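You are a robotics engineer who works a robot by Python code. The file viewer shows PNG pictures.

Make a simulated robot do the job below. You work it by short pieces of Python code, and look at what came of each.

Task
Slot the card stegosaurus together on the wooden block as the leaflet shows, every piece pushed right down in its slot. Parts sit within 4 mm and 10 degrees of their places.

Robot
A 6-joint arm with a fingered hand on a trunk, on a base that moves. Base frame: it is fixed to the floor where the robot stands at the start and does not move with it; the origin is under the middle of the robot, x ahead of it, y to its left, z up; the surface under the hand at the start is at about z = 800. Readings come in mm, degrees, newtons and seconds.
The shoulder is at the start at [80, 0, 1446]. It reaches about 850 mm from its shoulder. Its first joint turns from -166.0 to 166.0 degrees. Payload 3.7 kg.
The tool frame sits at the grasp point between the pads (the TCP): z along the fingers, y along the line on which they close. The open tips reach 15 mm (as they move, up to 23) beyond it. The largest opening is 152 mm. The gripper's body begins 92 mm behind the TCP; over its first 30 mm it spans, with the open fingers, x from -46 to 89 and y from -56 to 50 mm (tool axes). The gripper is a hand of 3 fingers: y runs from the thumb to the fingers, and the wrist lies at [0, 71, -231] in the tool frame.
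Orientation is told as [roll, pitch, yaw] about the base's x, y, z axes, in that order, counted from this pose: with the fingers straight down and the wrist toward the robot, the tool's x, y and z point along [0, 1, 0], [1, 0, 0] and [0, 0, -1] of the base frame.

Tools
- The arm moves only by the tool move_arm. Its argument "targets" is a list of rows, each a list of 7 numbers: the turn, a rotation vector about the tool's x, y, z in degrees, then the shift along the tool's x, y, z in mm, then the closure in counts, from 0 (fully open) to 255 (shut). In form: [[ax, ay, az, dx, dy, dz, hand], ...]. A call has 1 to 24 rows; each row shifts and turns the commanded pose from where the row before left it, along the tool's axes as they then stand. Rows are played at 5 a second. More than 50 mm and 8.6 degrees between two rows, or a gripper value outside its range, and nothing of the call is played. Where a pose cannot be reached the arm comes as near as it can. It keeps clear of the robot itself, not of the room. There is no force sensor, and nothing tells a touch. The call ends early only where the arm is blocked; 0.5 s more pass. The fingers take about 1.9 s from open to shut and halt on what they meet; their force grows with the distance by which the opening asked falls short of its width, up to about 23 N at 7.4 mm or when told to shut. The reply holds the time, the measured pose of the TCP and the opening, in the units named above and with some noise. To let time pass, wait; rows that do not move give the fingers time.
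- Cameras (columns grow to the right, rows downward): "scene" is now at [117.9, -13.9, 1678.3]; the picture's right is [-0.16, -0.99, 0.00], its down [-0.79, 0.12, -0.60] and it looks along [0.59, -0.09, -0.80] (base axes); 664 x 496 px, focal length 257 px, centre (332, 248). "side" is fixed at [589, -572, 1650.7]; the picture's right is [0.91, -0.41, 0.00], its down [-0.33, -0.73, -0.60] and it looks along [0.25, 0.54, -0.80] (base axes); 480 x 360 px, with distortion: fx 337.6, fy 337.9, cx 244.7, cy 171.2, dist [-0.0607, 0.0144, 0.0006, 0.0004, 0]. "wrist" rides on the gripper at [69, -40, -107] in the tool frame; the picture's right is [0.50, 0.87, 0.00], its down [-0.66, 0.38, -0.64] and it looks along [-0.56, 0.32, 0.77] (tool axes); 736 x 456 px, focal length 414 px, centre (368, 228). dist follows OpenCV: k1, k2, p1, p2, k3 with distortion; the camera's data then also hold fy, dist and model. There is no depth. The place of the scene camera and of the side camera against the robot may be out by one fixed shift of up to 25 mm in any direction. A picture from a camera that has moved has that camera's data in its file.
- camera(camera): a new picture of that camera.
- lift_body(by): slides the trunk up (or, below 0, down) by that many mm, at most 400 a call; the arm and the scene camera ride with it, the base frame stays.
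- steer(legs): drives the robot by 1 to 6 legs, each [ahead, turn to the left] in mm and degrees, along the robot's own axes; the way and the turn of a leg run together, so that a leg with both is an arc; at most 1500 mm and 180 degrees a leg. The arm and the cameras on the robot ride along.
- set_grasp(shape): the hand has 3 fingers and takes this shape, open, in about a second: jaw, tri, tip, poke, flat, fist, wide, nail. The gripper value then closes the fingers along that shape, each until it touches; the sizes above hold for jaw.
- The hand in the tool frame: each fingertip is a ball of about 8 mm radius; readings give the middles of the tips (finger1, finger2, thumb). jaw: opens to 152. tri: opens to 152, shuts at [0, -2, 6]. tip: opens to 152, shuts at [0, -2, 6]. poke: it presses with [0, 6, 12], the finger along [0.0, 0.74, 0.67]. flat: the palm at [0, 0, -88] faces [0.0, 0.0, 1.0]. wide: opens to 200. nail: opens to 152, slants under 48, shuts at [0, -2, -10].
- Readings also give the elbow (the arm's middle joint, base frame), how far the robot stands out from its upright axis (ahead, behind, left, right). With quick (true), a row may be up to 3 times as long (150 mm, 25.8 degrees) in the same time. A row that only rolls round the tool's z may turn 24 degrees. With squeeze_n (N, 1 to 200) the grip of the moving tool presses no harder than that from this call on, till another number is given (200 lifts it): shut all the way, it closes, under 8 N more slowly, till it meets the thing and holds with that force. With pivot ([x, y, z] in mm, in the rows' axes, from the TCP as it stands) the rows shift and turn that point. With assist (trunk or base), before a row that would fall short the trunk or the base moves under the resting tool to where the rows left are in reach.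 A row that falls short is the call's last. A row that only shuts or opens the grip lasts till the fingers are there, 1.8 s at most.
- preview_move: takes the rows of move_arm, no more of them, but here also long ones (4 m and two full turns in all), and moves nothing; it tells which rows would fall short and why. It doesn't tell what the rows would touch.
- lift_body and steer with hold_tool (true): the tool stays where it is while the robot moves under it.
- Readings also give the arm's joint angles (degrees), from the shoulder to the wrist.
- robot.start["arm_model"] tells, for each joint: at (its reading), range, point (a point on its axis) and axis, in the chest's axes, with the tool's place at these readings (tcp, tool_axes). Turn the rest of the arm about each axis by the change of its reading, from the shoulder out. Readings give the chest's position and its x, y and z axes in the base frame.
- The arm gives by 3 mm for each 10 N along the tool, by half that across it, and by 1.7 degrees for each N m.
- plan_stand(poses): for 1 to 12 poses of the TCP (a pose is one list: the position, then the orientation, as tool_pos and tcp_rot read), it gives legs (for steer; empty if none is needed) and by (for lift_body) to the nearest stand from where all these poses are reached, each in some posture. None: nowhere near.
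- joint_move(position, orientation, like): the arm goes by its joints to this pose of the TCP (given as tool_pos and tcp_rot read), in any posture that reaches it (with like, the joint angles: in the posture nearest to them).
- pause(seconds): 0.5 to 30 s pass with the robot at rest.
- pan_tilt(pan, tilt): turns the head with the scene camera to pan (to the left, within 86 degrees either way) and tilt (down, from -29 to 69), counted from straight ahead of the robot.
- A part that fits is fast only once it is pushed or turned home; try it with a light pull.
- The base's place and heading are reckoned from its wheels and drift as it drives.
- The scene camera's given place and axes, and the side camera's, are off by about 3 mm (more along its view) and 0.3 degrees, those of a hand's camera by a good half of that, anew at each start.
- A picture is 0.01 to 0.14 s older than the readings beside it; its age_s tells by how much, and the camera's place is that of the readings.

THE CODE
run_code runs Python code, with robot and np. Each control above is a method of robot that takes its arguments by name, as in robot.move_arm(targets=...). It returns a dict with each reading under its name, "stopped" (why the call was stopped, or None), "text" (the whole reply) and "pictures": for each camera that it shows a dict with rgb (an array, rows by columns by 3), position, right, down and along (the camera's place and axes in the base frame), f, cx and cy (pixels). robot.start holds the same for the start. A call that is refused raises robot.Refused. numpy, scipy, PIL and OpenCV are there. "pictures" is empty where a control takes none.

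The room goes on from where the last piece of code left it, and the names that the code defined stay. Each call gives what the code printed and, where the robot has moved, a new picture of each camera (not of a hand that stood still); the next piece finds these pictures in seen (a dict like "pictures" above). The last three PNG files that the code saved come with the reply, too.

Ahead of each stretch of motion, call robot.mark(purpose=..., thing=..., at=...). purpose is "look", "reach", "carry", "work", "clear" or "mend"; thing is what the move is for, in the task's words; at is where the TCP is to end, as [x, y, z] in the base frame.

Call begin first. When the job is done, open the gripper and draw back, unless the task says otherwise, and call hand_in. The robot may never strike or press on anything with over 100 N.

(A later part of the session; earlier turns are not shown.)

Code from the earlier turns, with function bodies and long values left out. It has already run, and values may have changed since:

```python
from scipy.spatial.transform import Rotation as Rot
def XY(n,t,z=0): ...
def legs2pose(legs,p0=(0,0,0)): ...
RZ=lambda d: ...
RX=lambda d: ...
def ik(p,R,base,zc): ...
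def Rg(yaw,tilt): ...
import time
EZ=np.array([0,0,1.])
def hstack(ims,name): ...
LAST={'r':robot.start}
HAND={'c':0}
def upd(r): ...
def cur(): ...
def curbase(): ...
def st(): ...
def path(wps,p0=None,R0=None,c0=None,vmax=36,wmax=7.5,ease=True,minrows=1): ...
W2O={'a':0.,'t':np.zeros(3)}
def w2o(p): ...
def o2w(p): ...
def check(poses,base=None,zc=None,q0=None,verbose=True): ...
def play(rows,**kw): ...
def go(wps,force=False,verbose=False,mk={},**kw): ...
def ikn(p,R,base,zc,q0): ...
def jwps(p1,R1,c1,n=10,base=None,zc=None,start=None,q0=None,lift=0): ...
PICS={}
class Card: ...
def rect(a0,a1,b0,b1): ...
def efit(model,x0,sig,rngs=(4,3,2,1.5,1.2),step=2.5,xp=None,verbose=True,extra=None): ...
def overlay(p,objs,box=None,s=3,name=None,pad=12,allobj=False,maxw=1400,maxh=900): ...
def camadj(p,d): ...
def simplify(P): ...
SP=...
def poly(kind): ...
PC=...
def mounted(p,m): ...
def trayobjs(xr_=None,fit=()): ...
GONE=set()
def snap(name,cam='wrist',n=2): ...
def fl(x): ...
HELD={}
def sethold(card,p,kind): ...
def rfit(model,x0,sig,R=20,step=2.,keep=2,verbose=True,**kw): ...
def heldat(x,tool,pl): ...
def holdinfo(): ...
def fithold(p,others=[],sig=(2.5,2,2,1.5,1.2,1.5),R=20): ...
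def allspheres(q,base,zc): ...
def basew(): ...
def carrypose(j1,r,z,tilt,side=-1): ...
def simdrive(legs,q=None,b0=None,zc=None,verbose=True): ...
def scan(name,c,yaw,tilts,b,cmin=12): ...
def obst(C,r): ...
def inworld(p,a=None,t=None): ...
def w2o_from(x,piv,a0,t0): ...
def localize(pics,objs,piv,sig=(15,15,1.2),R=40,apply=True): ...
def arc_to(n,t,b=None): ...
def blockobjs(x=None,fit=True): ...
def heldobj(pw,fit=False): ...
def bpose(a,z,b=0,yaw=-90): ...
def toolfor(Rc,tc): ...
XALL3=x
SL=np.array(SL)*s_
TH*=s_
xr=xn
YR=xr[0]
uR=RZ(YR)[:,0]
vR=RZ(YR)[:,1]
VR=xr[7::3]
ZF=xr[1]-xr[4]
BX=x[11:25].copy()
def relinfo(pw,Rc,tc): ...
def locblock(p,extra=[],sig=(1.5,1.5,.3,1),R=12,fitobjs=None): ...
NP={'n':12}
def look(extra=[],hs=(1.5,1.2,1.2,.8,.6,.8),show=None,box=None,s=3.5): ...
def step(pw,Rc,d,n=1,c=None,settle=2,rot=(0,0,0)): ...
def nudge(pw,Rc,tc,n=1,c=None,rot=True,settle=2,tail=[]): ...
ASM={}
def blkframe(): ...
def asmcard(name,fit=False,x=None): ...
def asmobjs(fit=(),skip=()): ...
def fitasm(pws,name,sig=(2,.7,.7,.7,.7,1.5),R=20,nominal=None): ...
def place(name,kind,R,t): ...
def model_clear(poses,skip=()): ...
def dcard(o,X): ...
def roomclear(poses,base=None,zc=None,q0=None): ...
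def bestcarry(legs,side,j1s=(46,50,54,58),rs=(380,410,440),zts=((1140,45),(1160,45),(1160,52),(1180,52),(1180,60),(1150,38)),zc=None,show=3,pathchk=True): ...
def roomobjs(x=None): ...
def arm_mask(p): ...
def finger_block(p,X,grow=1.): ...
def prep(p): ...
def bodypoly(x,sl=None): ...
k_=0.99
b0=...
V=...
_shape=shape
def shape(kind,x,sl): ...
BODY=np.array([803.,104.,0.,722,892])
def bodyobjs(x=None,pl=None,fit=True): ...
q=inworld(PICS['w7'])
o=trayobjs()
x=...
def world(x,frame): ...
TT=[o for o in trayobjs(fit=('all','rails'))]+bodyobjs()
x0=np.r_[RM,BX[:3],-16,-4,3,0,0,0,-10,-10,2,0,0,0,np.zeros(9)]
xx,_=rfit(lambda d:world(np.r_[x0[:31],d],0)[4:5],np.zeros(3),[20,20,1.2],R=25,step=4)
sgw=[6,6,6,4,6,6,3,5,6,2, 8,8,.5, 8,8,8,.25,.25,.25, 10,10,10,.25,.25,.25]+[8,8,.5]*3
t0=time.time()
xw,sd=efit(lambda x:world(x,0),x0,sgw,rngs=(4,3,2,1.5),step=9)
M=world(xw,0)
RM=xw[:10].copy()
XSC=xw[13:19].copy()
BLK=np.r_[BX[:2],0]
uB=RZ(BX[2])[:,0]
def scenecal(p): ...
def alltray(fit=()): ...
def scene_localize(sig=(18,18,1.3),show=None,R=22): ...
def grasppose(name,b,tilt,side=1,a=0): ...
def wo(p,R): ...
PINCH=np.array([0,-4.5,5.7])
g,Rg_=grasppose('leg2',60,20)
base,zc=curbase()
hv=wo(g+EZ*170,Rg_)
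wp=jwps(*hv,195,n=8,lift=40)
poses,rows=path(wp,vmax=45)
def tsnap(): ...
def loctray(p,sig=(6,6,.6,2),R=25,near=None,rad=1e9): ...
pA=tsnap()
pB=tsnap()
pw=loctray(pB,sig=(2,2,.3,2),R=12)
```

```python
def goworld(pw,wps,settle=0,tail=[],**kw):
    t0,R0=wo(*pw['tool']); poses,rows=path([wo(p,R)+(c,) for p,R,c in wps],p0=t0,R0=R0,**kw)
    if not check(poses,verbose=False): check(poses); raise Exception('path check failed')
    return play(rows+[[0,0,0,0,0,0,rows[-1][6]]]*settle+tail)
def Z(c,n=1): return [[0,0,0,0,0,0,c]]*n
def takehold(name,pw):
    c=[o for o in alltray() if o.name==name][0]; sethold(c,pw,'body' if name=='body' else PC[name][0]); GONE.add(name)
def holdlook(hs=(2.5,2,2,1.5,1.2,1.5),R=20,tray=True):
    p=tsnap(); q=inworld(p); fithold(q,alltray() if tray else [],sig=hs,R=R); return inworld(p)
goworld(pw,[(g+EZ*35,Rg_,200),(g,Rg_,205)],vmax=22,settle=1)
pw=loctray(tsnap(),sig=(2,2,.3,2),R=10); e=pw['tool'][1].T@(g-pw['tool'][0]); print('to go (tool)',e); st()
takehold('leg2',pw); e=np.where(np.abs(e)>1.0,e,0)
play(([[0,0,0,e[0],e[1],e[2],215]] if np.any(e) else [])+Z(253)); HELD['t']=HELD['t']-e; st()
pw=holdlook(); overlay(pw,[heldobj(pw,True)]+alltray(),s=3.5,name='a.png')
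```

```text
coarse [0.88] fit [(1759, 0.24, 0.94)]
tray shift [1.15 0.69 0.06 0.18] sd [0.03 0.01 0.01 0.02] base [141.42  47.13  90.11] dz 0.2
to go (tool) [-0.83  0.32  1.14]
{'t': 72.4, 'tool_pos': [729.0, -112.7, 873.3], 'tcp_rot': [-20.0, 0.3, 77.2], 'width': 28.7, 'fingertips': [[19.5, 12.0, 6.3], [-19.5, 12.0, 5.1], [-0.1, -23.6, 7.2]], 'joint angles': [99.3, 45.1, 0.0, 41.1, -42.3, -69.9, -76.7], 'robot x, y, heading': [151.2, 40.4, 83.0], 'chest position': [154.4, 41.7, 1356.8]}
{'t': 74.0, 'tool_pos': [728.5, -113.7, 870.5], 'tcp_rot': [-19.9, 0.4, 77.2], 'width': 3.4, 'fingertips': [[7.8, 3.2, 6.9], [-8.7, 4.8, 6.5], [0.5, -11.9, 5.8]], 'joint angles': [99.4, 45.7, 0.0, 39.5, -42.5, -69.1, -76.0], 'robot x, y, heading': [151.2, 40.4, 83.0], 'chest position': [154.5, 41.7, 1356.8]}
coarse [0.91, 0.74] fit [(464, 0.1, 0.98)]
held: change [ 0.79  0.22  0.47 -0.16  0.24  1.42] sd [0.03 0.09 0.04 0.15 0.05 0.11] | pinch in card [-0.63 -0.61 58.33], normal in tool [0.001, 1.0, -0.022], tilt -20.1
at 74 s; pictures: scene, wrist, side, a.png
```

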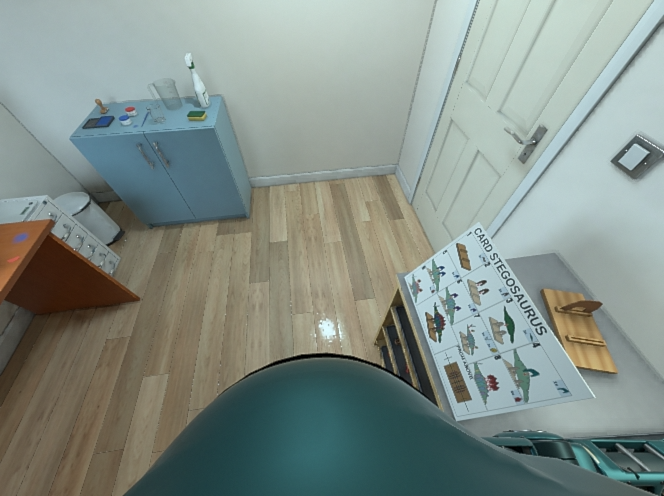

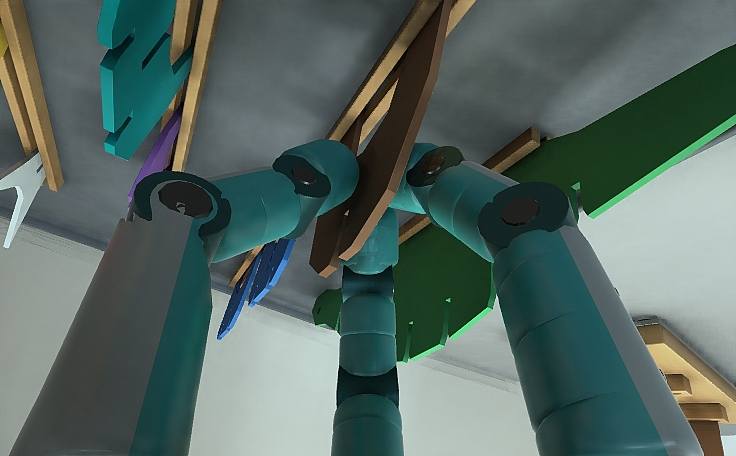

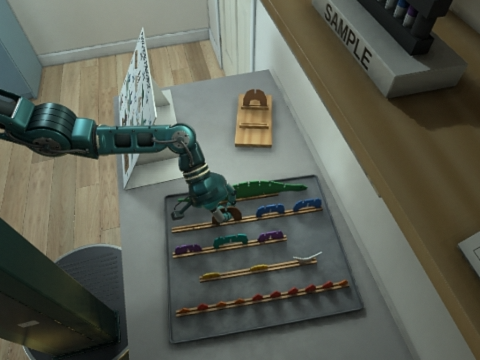

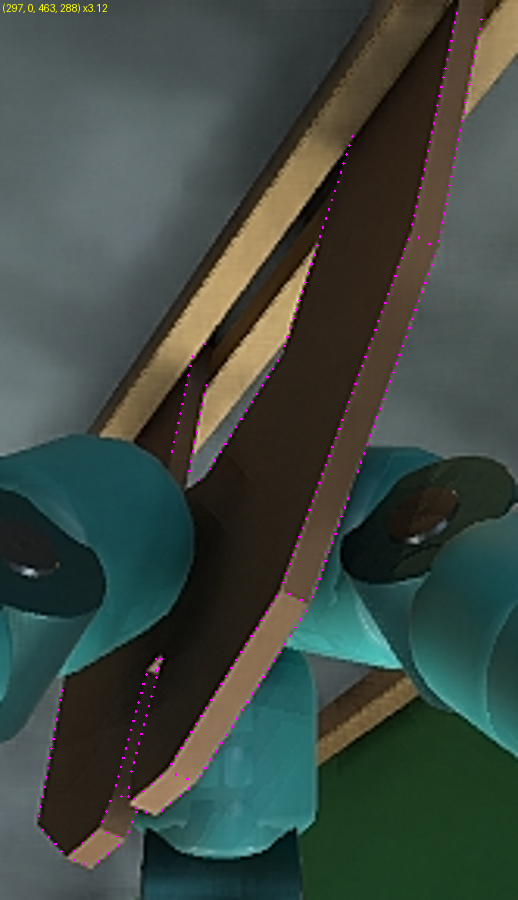

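```python
def legs_to_L(b=None,tl=612,end=(465,938)):
    b=basew() if b is None else b; l1=arc_to(138,tl,b); b1=np.array(legs2pose([l1],b)); r_=(end[0]-b1[0]); l2=[r_*np.radians(b1[2]),-b1[2]]
    return [l1,fl(l2)]
def raise_and_carry(legs,side,lift=None,c=None,tot=None,**kw):
    base,zc=curbase(); lift=round(1447-zc) if lift is None else lift
    if abs(lift)>5: upd(robot.lift_body(by=lift))
    bc=bestcarry(legs if tot is None else tot,side,show=1,**kw); pc,Rc=carrypose(*bc[1:5],side=side); best=None
    for lf in (0,30,60,90,120):
        poses,rows=path(jwps(pc,Rc,HAND['c'] if c is None else c,n=8,lift=lf),vmax=45)
        try: w=roomclear(poses)
        except Exception as ex: continue
        if best is None or min(w.values())>best[0]: best=(min(w.values()),rows,w,lf,poses)
        if min(w.values())>=28: break
    print('to carry',best[2],'bow',best[3],'rows',len(best[1]))
    if bc[0]<18 or best[0]<15: raise Exception('no clear carry')
    play(best[1])
robot.mark(purpose='carry',thing='second brown leg piece to the near pocket',at=fl(w2o(BLK-uB*45+EZ*880)))
legs=legs_to_L(); b1=legs2pose(legs,basew()); tot=legs+[arc_to(615,905,np.array(b1))]; print(tot)
raise_and_carry(legs,1,tot=tot,j1s=(54,58,62),rs=(410,440,470),zts=((1170,45),(1180,52),(1190,55),(1200,60)))
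pw=holdlook(tray=False); st()
upd(robot.steer(legs=legs)); print(basew()); scene_localize(show='a.png')
```

```text
[[564.87164897098, 0.5021311876367349], [517.1179912604244, -90.60757923396228], [156.18098633001983, -28.045835859312035]]
(53, 62, 410, 1200, 60, {'leaf': 53, 'wall': 134, 'shelf': 60, 'handle': 104, 'cab': 315, 'chair': 385})
to carry {'leaf': 54, 'wall': 209, 'shelf': 157, 'handle': 449} bow 0 rows 12
coarse [0.94] fit [(513, 0.11, 0.98)]
held: change [ 1.74 -1.56 -1.07 -1.13 -1.09  1.84] sd [0.03 0.09 0.03 0.14 0.04 0.1 ] | pinch in card [ 0.43  0.44 56.43], normal in tool [-0.026, 0.999, -0.045], tilt -18.5
{'t': 78.5, 'tool_pos': [759.8, 276.0, 1203.4], 'tcp_rot': [-59.9, -0.3, 111.1], 'width': 4.1, 'fingertips': [[4.3, 1.9, 4.3], [-3.8, 1.5, 3.3], [0.5, -11.9, 5.8]], 'joint angles': [62.1, 29.0, 0.0, 104.4, -41.2, -77.6, -79.0], 'robot x, y, heading': [151.2, 40.4, 83.0], 'chest position': [155.6, 42.0, 1446.1]}
[456.61 912.36  -2.99]
coarse [0.78, 0.64] fit [(736, 0.41, 0.91)]
localize [-19.8  -24.39  -1.68] [0.17 0.23 0.02] q 0.91
base [463.54 935.06  -1.31]
at 86 s; pictures: scene, wrist, side, a.png
```

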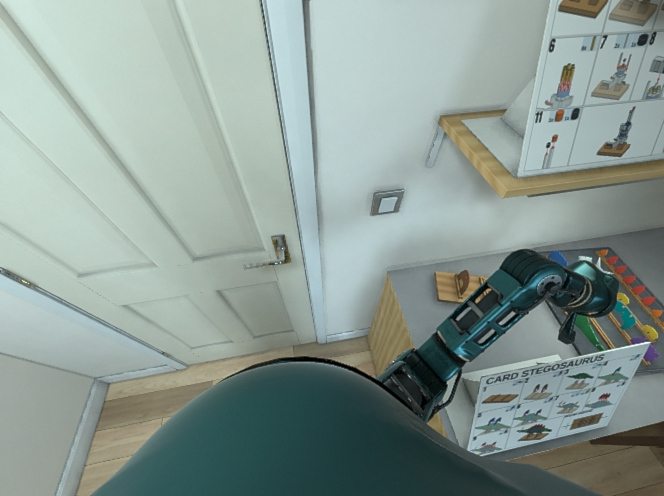

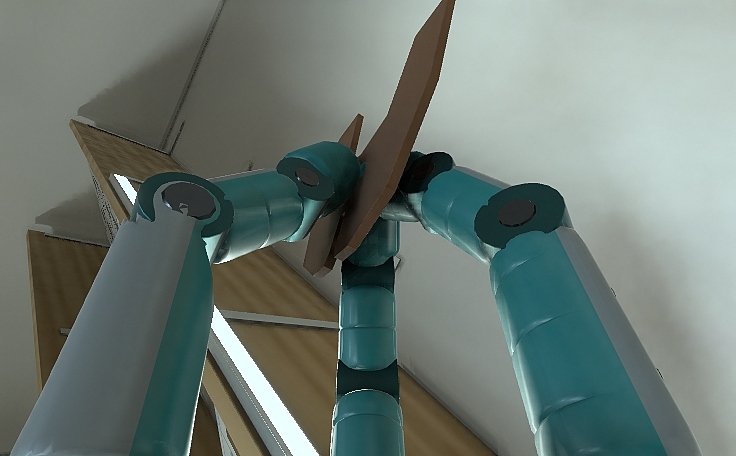

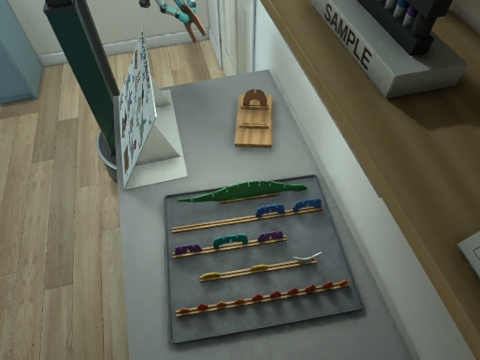

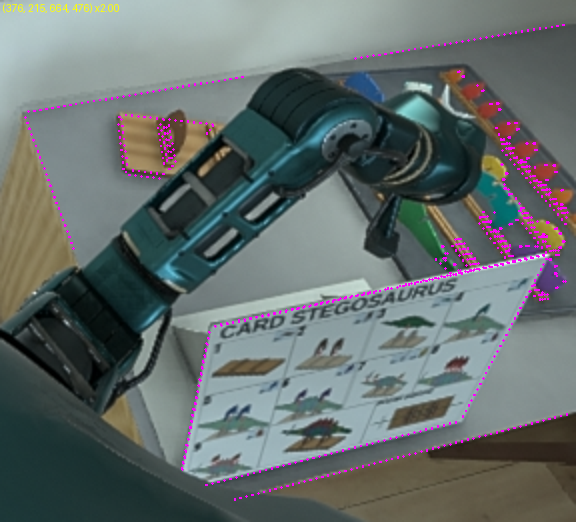

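```python
def heldclear(poses,skip=()):
    pl=poly(HELD['kind']); e=np.vstack([pl+(np.roll(pl,-1,0)-pl)*f for f in (0,.33,.66)]); X=np.c_[e[:,0],0*e[:,0],e[:,1]]@HELD['R'].T+HELD['t']
    return np.array([min([dcard(o,o2w(X@R.T+p)).min() for o in asmobjs(skip=skip)+blockobjs()]) for p,R,c in poses])
def approach(tR,zc_new,c=None,bows=(0,30,60,90)):
    """joint path to tR raised by the trunk's coming drop, then the trunk sinks"""
    base,zc=curbase(); dz=zc-zc_new; best=None
    for lf in bows:
        poses,rows=path(jwps(tR[0]+EZ*dz,tR[1],HAND['c'] if c is None else c,n=8,lift=lf),vmax=45)
        try: w=roomclear(poses)
        except Exception as ex: continue
        w['model']=round(float(min(model_clear(poses).min(),heldclear(poses).min() if HELD.get('kind') else 999)))
        if best is None or min(w.values())>best[0]: best=(min(w.values()),rows,w,lf)
        if min(w.values())>=25: break
    q=ikn(*tR,base,zc_new,np.array(LAST['r']['joint angles'])); w2=obst(*allspheres(q,base,zc_new)); print('approach',best[2],'bow',best[3],'end',q.round(),{k:round(v) for k,v in w2.items()})
    if best[0]<12 or min(w2.values())<12: raise Exception('no clear approach')
    play(best[1]); return dz
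l=arc_to(615,905); b,w=simdrive([l])
upd(robot.steer(legs=[l])); scene_localize(sig=(8,8,.8))
fithold(inworld(tsnap())); base,zc=curbase()
for h in [40,0,-16]:
    t,R=toolfor(*bpose(BX[8],BX[13]+h)); print(h,[(z_,round(ik(t,R,base,z_)[1]),len(ik(t,R,base,z_)[0])) for z_ in (1320,1340,1360)])
dz=approach(toolfor(*bpose(BX[8],BX[13]+35)),1340)
NP['n']+=1; p=snap('w%d'%NP['n']); pw=locblock(p,asmobjs(),sig=(8,8,.8,2),R=30); overlay(pw,blockobjs()+asmobjs(('all',))+[heldobj(pw,True)],box=(0,0,736,456),s=1.6,name='a.png')
```

```text
leg (155, -19.8) -> [615.  905.  -21.1] tcp [ 690.  262. 1201.]
{'leaf': 86, 'wall': 276, 'shelf': 61, 'handle': 239, 'cab': 319, 'chair': 1328}
coarse [0.89] fit [(627, 0.37, 0.88)]
localize [-3.37  0.78 -0.44] [0.18 0.32 0.02] q 0.88
base [615.47 906.   -21.08]
coarse [0.87, 0.69] fit [(499, 0.12, 0.97)]
held: change [ 0.03  0.03 -0.01 -0.1   0.    0.01] sd [0.03 0.11 0.04 0.16 0.05 0.12] | pinch in card [ 0.53  0.44 56.43], normal in tool [-0.027, 0.999, -0.045], tilt -18.6
40 [(1320, 544, 1), (1340, 551, 1), (1360, 558, 1)]
0 [(1320, 558, 1), (1340, 566, 1), (1360, 574, 1)]
-16 [(1320, 564, 1), (1340, 573, 1), (1360, 582, 2)]
approach {'leaf': 88, 'wall': 107, 'shelf': 45, 'handle': 216, 'model': 109} bow 0 end [  50.   42.    0.   63.  -14.  -61. -136.] {'leaf': 109, 'wall': 107, 'shelf': 179, 'handle': 200}
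coarse [0.8, 0.69] fit [(377, 0.17, 0.96)]
block shift [ 9.93  7.22 -0.15  2.28] sd [0.09 0.05 0.04 0.14]
at 91 s; pictures: scene, wrist, side, a.png
```

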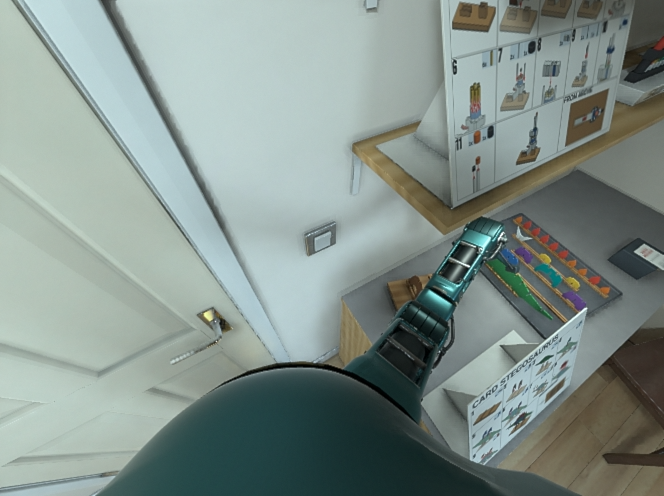

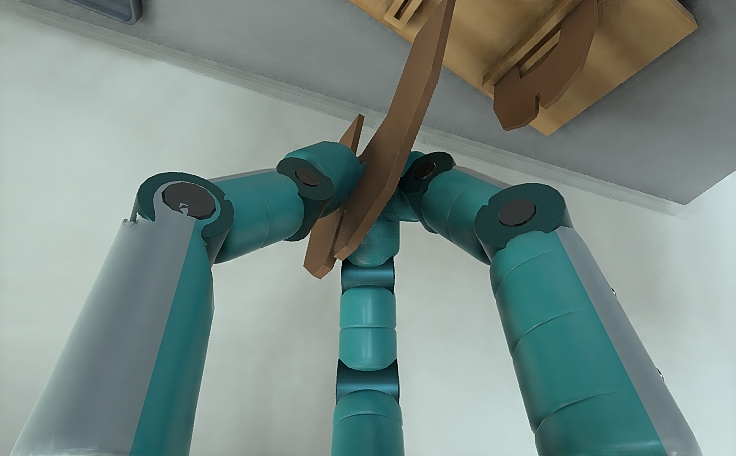

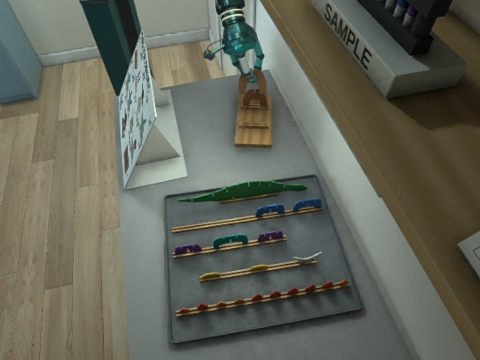

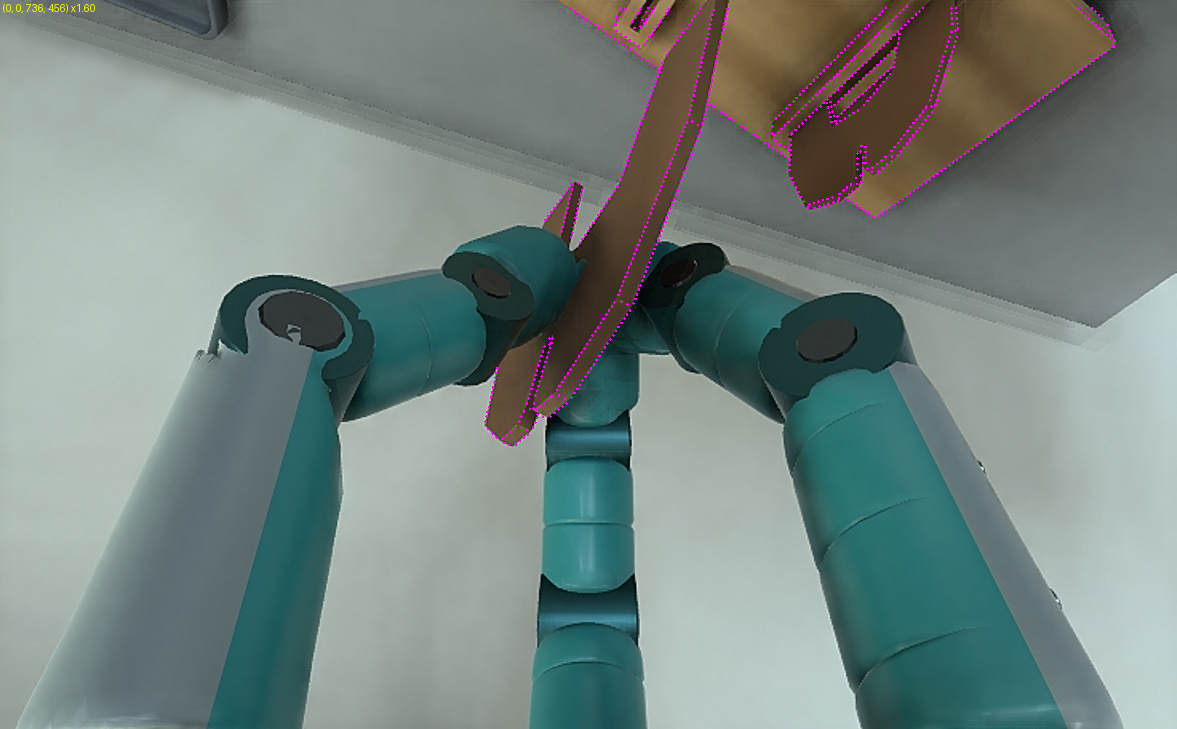

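```python
pHigh=p
upd(robot.lift_body(by=-dz)); pw=look(asmobjs()); tgt=bpose(BX[8],BX[13]); print(relinfo(pw,*tgt)); pLow=LAST['wrist']
old=[k for k in PICS if k[0]=='w' and 49<PICS[k]['state']['t']<53]; print(old)
# earlier pictures were tied to the block as it then stood in my world frame
BXold=XALL3[11:25].copy()
def to_block(p,bx):
    q=inworld(p); Rb=RZ(bx[2]); tb=np.array([bx[0],bx[1],bx[3]]); o=dict(q); o['position']=Rb.T@(q['position']-tb)
    for k in('right','down','along'): o[k]=Rb.T@q[k]
    o['tool']=(Rb.T@(q['tool'][0]-tb),Rb.T@q['tool'][1]); return o
BP=[to_block(PICS[k],BXold) for k in old]+[to_block(pHigh,BX),to_block(pLow,BX)]
def mm(x):
    b=np.r_[0,0,0,0,x[:10]]; pl=simplify(shape('leg',x[10:22],SL)); kind,R,t=ASM['legT']
    leg=Card(pl,x[22],R@Rot.from_rotvec(np.radians(x[23:26])).as_matrix(),t+x[26:29]); o=blockobjs(b)+[leg]
    return [(camadj(q,x[29+6*i:35+6*i]),o+([heldobj(q)] if i>=2 else [])) for i,q in enumerate(BP)]
x0=np.r_[BX[4:],SP['leg'],TH,np.zeros(6+24)]
x,sd=efit(mm,x0,[1,.5,.5,.03,.03,.5,.3,.5,.2,.3]+[.7]*12+[.1]+[.5,.3,.3,1,1,1.5]+[1,1,1,.1,.1,.1]*4,rngs=(2,1.5,1.2),step=3)
print('block',x[:10],BX[4:]); print('leg',x[10:23],'\n   ',SP['leg'],TH); print('pose',x[23:29],ASM['legT'][2]+x[26:29],sd[26:29]); print(x[29:].reshape(-1,6))
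overlay(pw,blockobjs()+asmobjs(('all',))+[heldobj(pw,True)],box=(250,0,736,330),s=2.6,name='a.png')
```

```text
coarse [0.8] fit [(483, 0.13, 0.93)]
held: change [ 0.44 -0.14  0.25 -0.13  0.01 -0.06] sd [0.03 0.11 0.04 0.16 0.05 0.12] | pinch in card [ 0.66  0.42 56.48], normal in tool [-0.025, 0.998, -0.054], tilt -18.4
coarse [0.78] fit [(756, 0.23, 0.96)]
block shift [ 1.06 -0.99 -0.14 -0.64] sd [0.04 0.02 0.02 0.05]
(array([-8.52, -8.71, 32.98]), array([0.44, 0.05, 0.32]))
['w24', 'w25']
fit (n,med px,frac): [(865, 0.17, 0.98), (598, 0.15, 0.98), (467, 0.18, 0.95), (747, 0.18, 0.97)]
block [237.96 117.98  18.07  44.64 -45.26  95.7   15.18  84.8    4.33  13.66] [238.21 118.19  18.58  44.63 -45.26  95.87  15.04  84.42   4.44  13.59]
leg [42.89 15.   36.86 21.86 41.84 39.83 43.86 27.91 76.56 11.97 86.57 68.58  2.82] 
    [42.94 15.08 36.81 21.75 41.76 39.84 44.14 28.03 76.56 11.82 86.59 68.3 ] 2.801382863838455
pose [-0.02  0.02  0.05 -0.01 -0.02  0.05] [44.68  0.13  1.05] [0.07 0.07 0.31]
[[ 0.17 -0.34 -0.29  0.1   0.06  0.04]
 [ 0.06 -0.03 -0.35  0.01  0.03  0.02]
 [ 0.45  0.95 -0.74 -0.14  0.01 -0.1 ]
 [ 0.03  0.05 -0.09 -0.01 -0.04 -0.08]]
at 93 s; pictures: scene, wrist, side, a.png
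```

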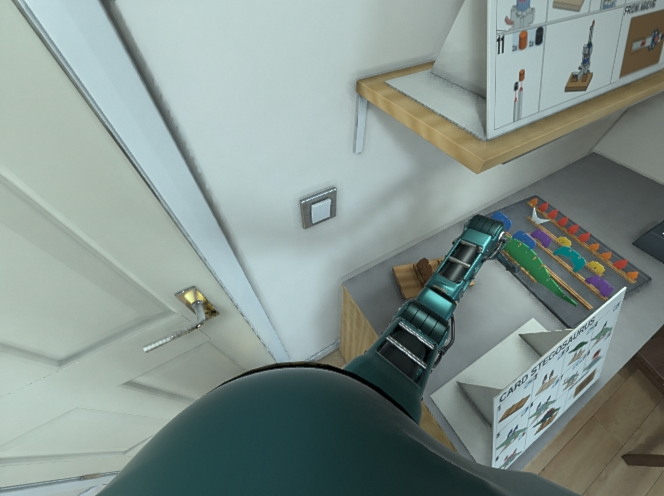

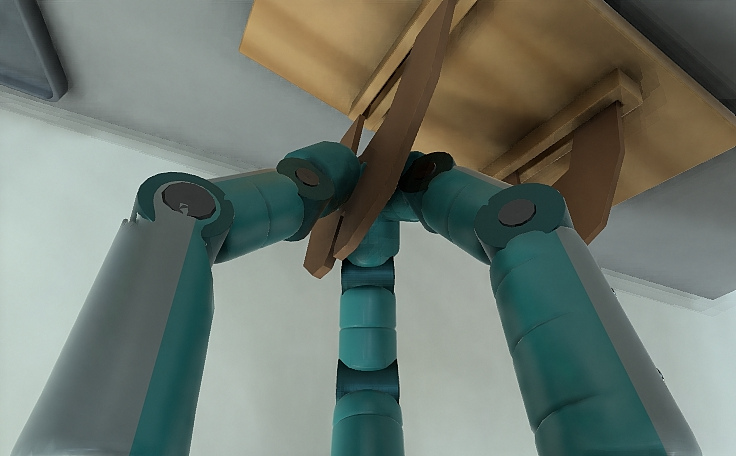

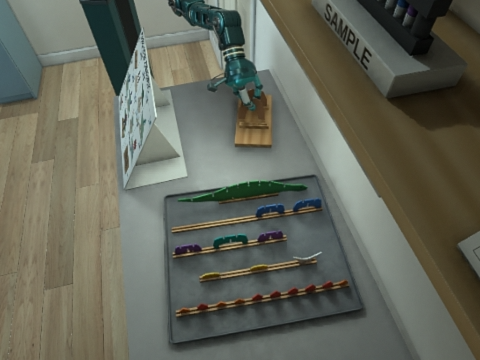

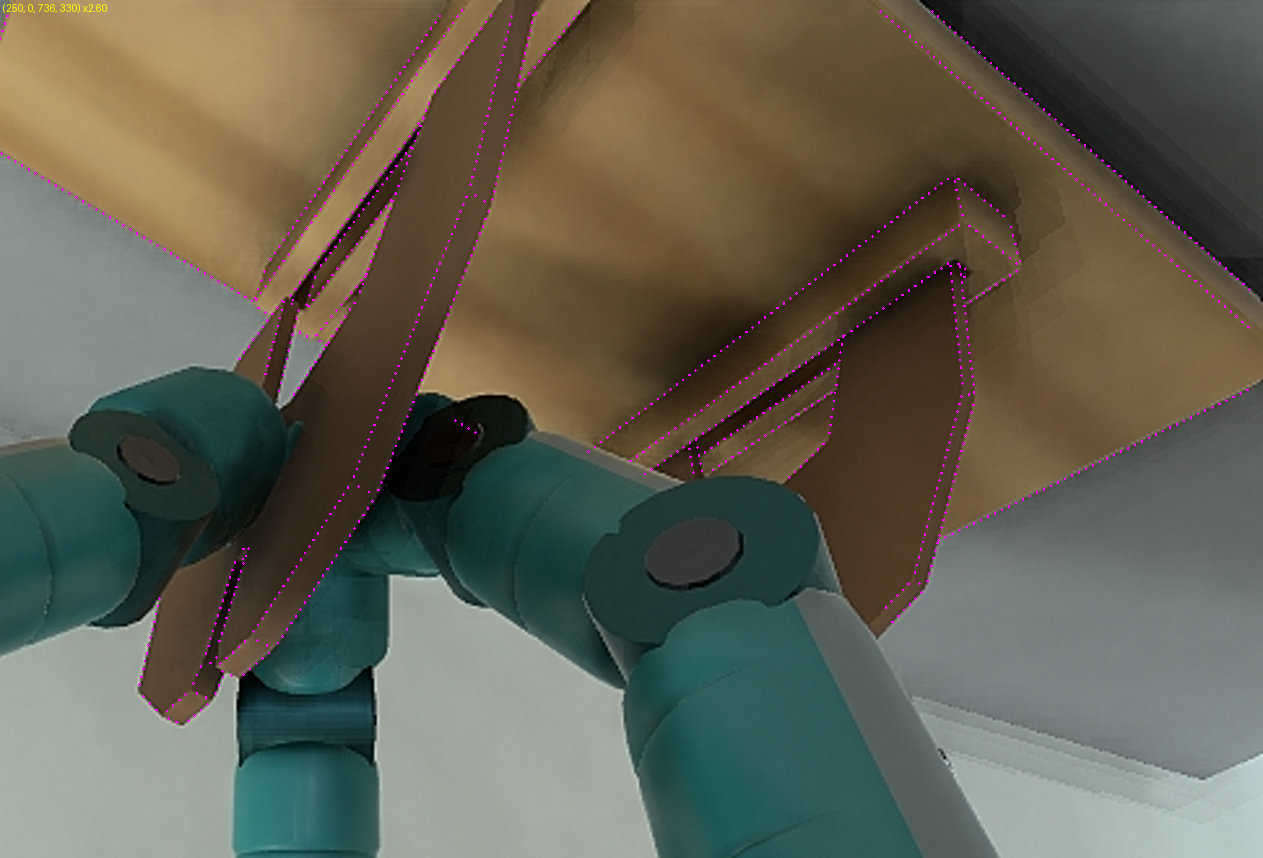

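```python
BX[4:]=x[:10]; SP['leg']=x[10:22].copy()
def tilted(q,rx,ry,piv):
    M=Rot.from_rotvec(np.radians([rx,ry,0])).as_matrix(); o=dict(q); o['position']=piv+M@(q['position']-piv)
    for k in('right','down','along'): o[k]=M@q[k]
    o['tool']=(piv+M@(q['tool'][0]-piv),M@q['tool'][1]); return o
def locblock(p,extra=[],sig=(1.5,1.5,.3,1),R=12,fitobjs=None):
    a0,t0=W2O['a'],W2O['t'].copy(); o=(blockobjs() if fitobjs is None else fitobjs)+extra; pv=BLK+EZ*860
    def tf(x): a,t=w2o_from(x,BLK,a0,t0); return a,t+EZ*x[3]
    def mk(x): return tilted(inworld(p,*tf(x)),x[4],x[5],pv)
    def m(x):
        q=mk(x); return [(q,o+([heldobj(q)] if HELD.get('kind') else []))]
    x,sd=rfit(m,np.zeros(6),list(sig)+[.08,.08],R=R,step=2.5,verbose=False); W2O['a'],W2O['t']=tf(x); p['w2o']=(W2O['a'],W2O['t'].copy())
    print('block fit',efit.info,'shift',x); p['pw']=mk(x); return p['pw']
def fithold(p,others=[],sig=(2.5,2,2,1.5,1.2,1.5),R=20):
    pl=poly(HELD['kind'])
    x,sd=rfit(lambda x:[(p,[heldat(x,p['tool'],pl)]+others)],np.zeros(6),sig,R=R,verbose=False)
    c=heldat(x,p['tool'],pl); sethold(c,p,HELD['kind'])
    print('held fit',efit.info,'q',round(rfit.q,2),'change',x,'|',holdinfo()); return c
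def look(extra=None,hs=(1.5,1.2,1.2,.8,.6,.8),show=None,box=None,s=3.5,sig=(1.5,1.5,.3,1),R=12,fit=()):
    p=tsnap(); extra=asmobjs(fit) if extra is None else extra
    pw=locblock(p,extra,sig=sig,R=R)
    if HELD.get('kind'): fithold(pw,blockobjs(fit=False)+asmobjs(),sig=hs,R=12)
    LAST['pw']=pw
    if show: overlay(pw,blockobjs()+asmobjs(('all',))+([heldobj(pw,True)] if HELD.get('kind') else []),box=box or (270,0,470,300),s=s,name=show)
    return pw
nudge(pw,*bpose(BX[8],BX[13]+3.5),n=3,settle=3)
pw=look(fit=('all',),show='a.png',box=(310,0,490,190),s=4.7); print(relinfo(pw,*tgt))
```

```text
block fit [(922, 0.18, 0.96)] shift [ 0.58 -0.66  0.02  0.65  0.1  -0.06]
held fit [(477, 0.15, 0.92)] q 0.92 change [ 0.02  0.1   0.01 -0.25 -0.07  0.14] | pinch in card [ 0.91  0.49 56.35], normal in tool [-0.025, 0.998, -0.054], tilt -18.5
(array([ 0.04, -0.29,  2.54]), array([ 0.02, -0.24,  0.28]))
at 94 s; pictures: scene, wrist, side, a.png
```

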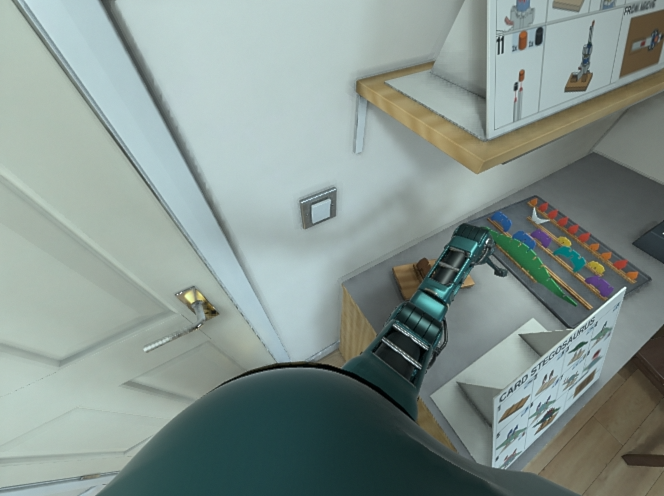

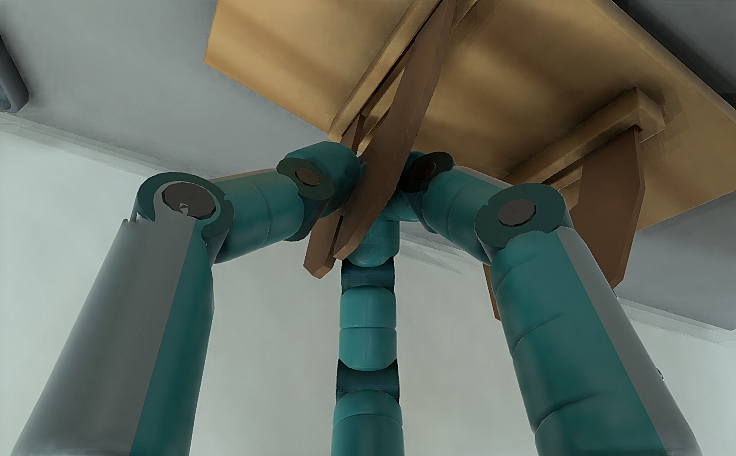

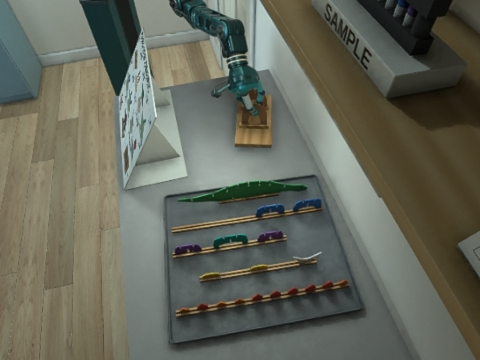

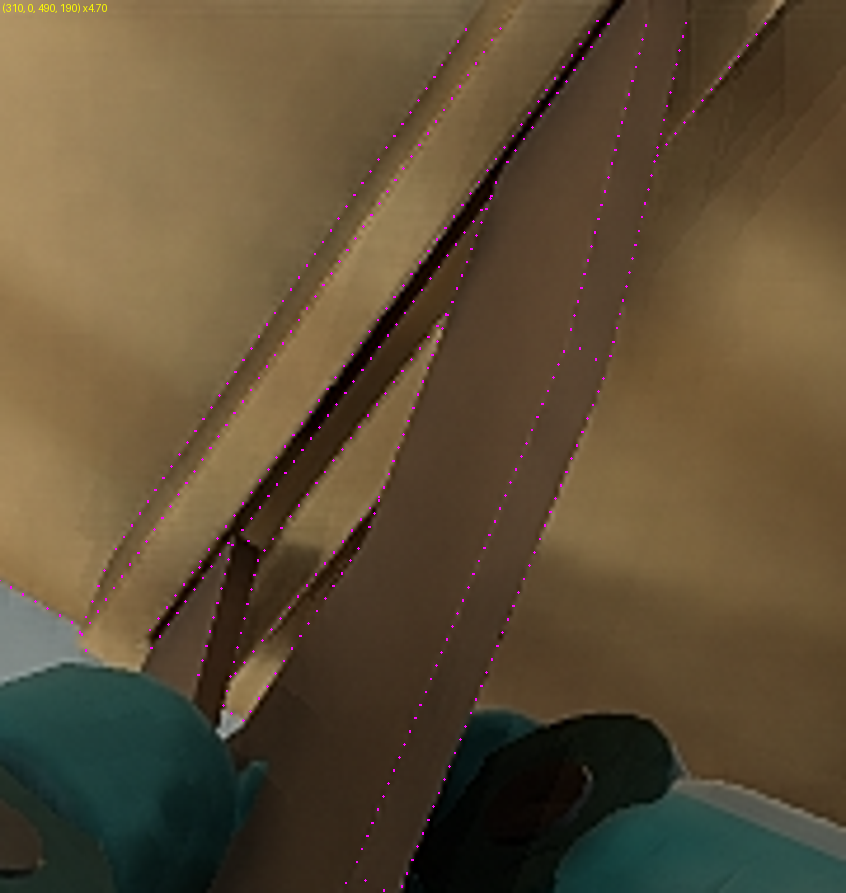

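```python
robot.mark(purpose='work',thing='push the second leg piece down into the near pocket',at=fl(toolfor(*bpose(BX[8],0))[0]))
step(pw,tgt[0],[0,0.25,-6.5],n=3)
pw=look(fit=('all',),hs=(2,2,1.5,1.2,.8,1.5),show='a.png',box=(310,0,490,190),s=4); d,r=relinfo(pw,*tgt); print(d,r)
if d[2]<-2.8 and abs(r[1])<1:
    step(pw,tgt[0],[0,0,-(BX[13]-1+d[2])-5.5],n=4)
    pw=look(fit=('all',),hs=(2,2,1.5,1.2,.8,1.5)); print(relinfo(pw,*bpose(BX[8],0))); st()
```

```text
block fit [(903, 0.18, 0.97)] shift [-0.69  0.81  0.06 -0.43  0.09 -0.08]
held fit [(436, 0.15, 0.91)] q 0.91 change [ 0.39  0.25 -0.13  0.13  0.02 -0.01] | pinch in card [ 0.78  0.47 56.36], normal in tool [-0.029, 0.998, -0.06], tilt -18.8
[ 0.29 -0.44 -4.04] [0.42 0.04 0.12]
block fit [(893, 0.19, 0.95)] shift [-0.24  0.17 -0.03 -0.94  0.07 -0.16]
held fit [(421, 0.16, 0.91)] q 0.91 change [-0.11  0.18  0.04  0.09  0.01  0.24] | pinch in card [ 0.69  0.46 56.12], normal in tool [-0.028, 0.998, -0.059], tilt -19.0
(array([0.57, 0.  , 0.88]), array([-0.05, -0.11,  0.21]))
{'t': 96.5, 'tool_pos': [913.6, 159.5, 884.7], 'tcp_rot': [-19.1, 3.9, 63.1], 'width': 4.2, 'fingertips': [[4.3, 1.9, 4.3], [-3.8, 1.5, 3.3], [0.5, -11.9, 5.8]], 'joint angles': [48.2, 40.0, 0.0, 56.8, -16.8, -52.3, -130.6], 'robot x, y, heading': [717.4, 810.8, -30.3], 'chest position': [717.0, 811.5, 1339.6]}
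at 97 s; pictures: scene, wrist, side, a.png
```

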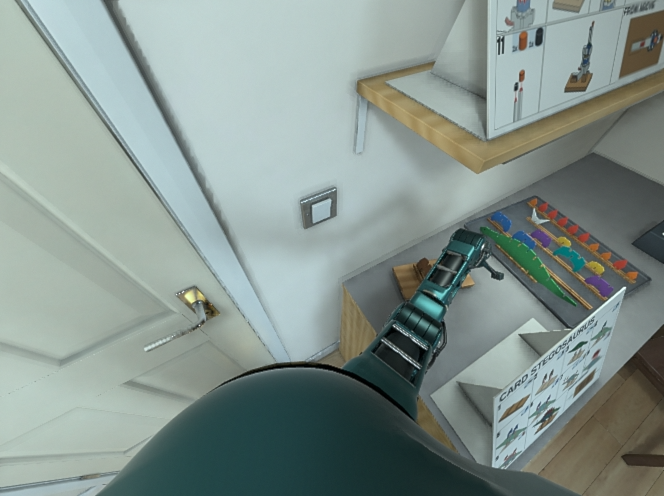

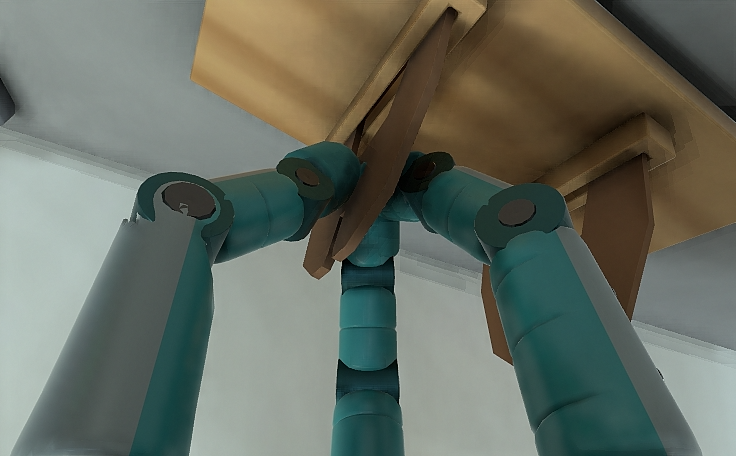

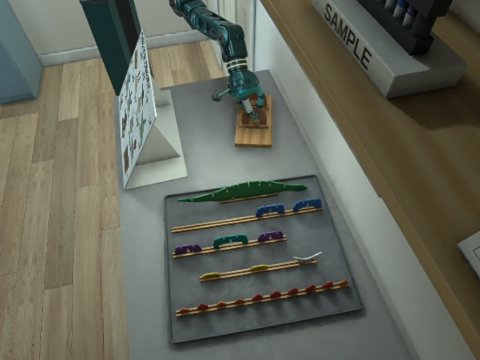

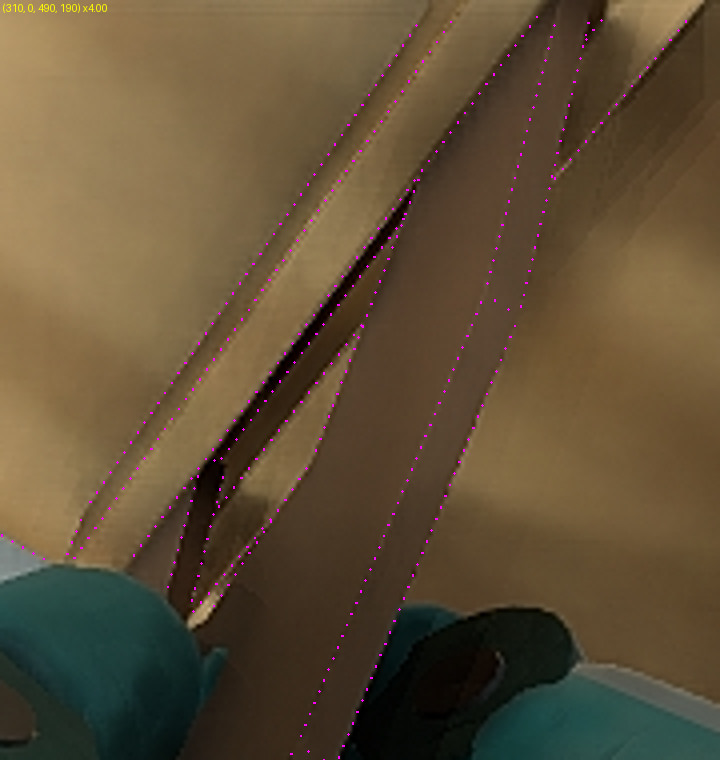

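```python
robot.mark(purpose='work',thing='light pull on the second leg piece',at=fl(cur()[0]+EZ*2))
step(pw,tgt[0],[0,0,7.4],n=3)
pw=look(fit=('all',),hs=(2,2,1.5,1.2,.8,1.5)); print(relinfo(pw,*bpose(BX[8],0)))
```

```text
block fit [(891, 0.18, 0.95)] shift [-0.53 -0.22 -0.01  0.35  0.1  -0.1 ]
held fit [(418, 0.13, 0.9)] q 0.9 change [-0.31 -0.39 -0.04  0.11  0.05 -0.26] | pinch in card [ 0.59  0.41 56.38], normal in tool [-0.027, 0.998, -0.053], tilt -18.6
(array([ 0.61, -0.14,  2.58]), array([-0.06, -0.17,  0.14]))
at 98 s; pictures: scene, wrist, side
```

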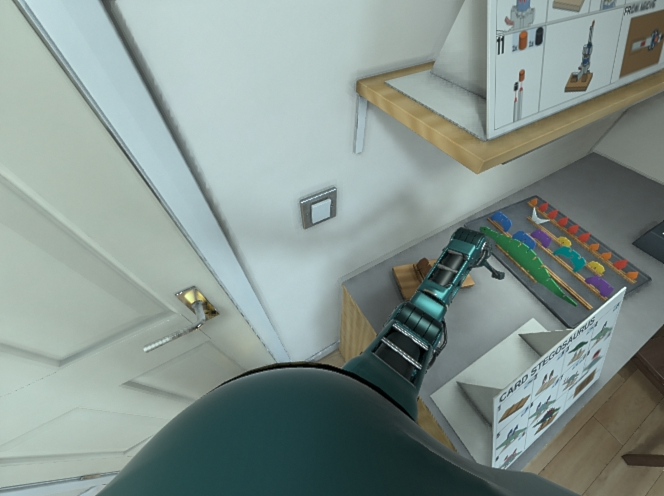

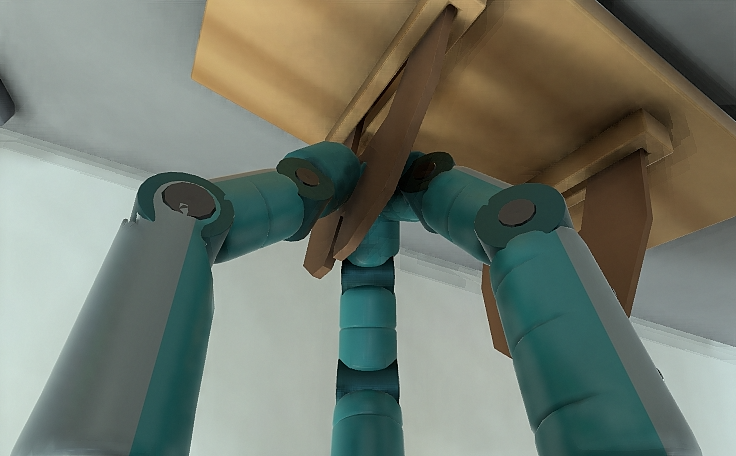

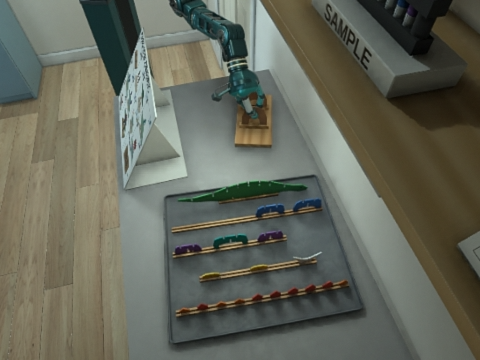

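```python
robot.mark(purpose='work',thing='seat the second leg piece',at=fl(cur()[0]-EZ*3))
Rc,tc=bpose(BX[8],-0.3,b=0); nudge(pw,Rc@RX(2.3),tc,n=2,settle=1)
robot.mark(purpose='clear',thing='let go of the second leg piece',at=fl(cur()[0]+EZ*100))
play([[0,0,0,0,0,0,238],[0,0,0,0,0,0,195]]); HELD.clear(); place('legH','leg',RZ(-90),[BX[8],0,1.0]); ASM['legH']=('leg',RZ(-90)@RX(2),ASM['legH'][2])
pw=look(); fitasm([pw],'legH',sig=(3,.5,.5,.5,.5,.7)); st()
overlay(pw,blockobjs()+asmobjs(('all',)),box=(270,0,490,300),s=3,name='a.png')
for tb in [-20,40,100,160]:
    scan('body',uR*BODY[0]+vR*BODY[1]+EZ*(ZF+55),-104.9,[0,10,20,30],(140,tb,90))
for b in [(160,100,0),(160,200,0)]: scan('body',uR*BODY[0]+vR*BODY[1]+EZ*(ZF+55),-104.9,[0,10,20,30],b)
scan('body pl',BLK+EZ*(821+54+55),152.8,[0,10,20,30],(615,905,-21))
```

```text
block fit [(689, 0.23, 0.93)] shift [-0.1   0.58 -0.09  0.58  0.08 -0.1 ]
coarse [0.72] fit [(467, 0.12, 0.91)]
legH change [ 1.82  0.02  0.2  -0.11  0.42 -0.11] sd [0.04 0.16 0.04 0.2  0.06 0.14] -> at [-44.83   0.11   0.91] rot [3.82 0.01 0.2 ] off [ 0.43  0.11 -0.09]
{'t': 100.0, 'tool_pos': [910.9, 158.7, 884.7], 'tcp_rot': [-18.2, 1.1, 62.5], 'width': 35.5, 'fingertips': [[22.0, 12.7, 6.1], [-22.0, 12.9, 6.0], [0.3, -25.7, 5.4]], 'joint angles': [48.8, 42.6, 0.0, 52.9, -15.5, -53.6, -131.0], 'robot x, y, heading': [717.4, 810.8, -30.3], 'chest position': [717.6, 809.9, 1338.9]}
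body      -104.9  | 0: -- | 10: -- | 20: c121 1050-1150 | 30: c136 1050-1280
body      -104.9  | 0: -- | 10: -- | 20: -- | 30: c116 1050-1240
body      -104.9  | 0: -- | 10: -- | 20: -- | 30: c91 1050-1160
body      -104.9  | 0: -- | 10: -- | 20: -- | 30: --
body      -104.9  | 0: c85 1140-1220 | 10: c107 1160-1340 | 20: c119 1130-1400 | 30: c126 1080-1430
body      -104.9  | 0: -- | 10: c56 1140-1240 | 20: c78 1140-1330 | 30: c94 1100-1380
body pl   152.8  | 0: c85 1050-1400 | 10: c82 1050-1460 | 20: c80 1050-1470 | 30: c77 1050-1470
at 100 s; pictures: scene, wrist, side, a.png
```

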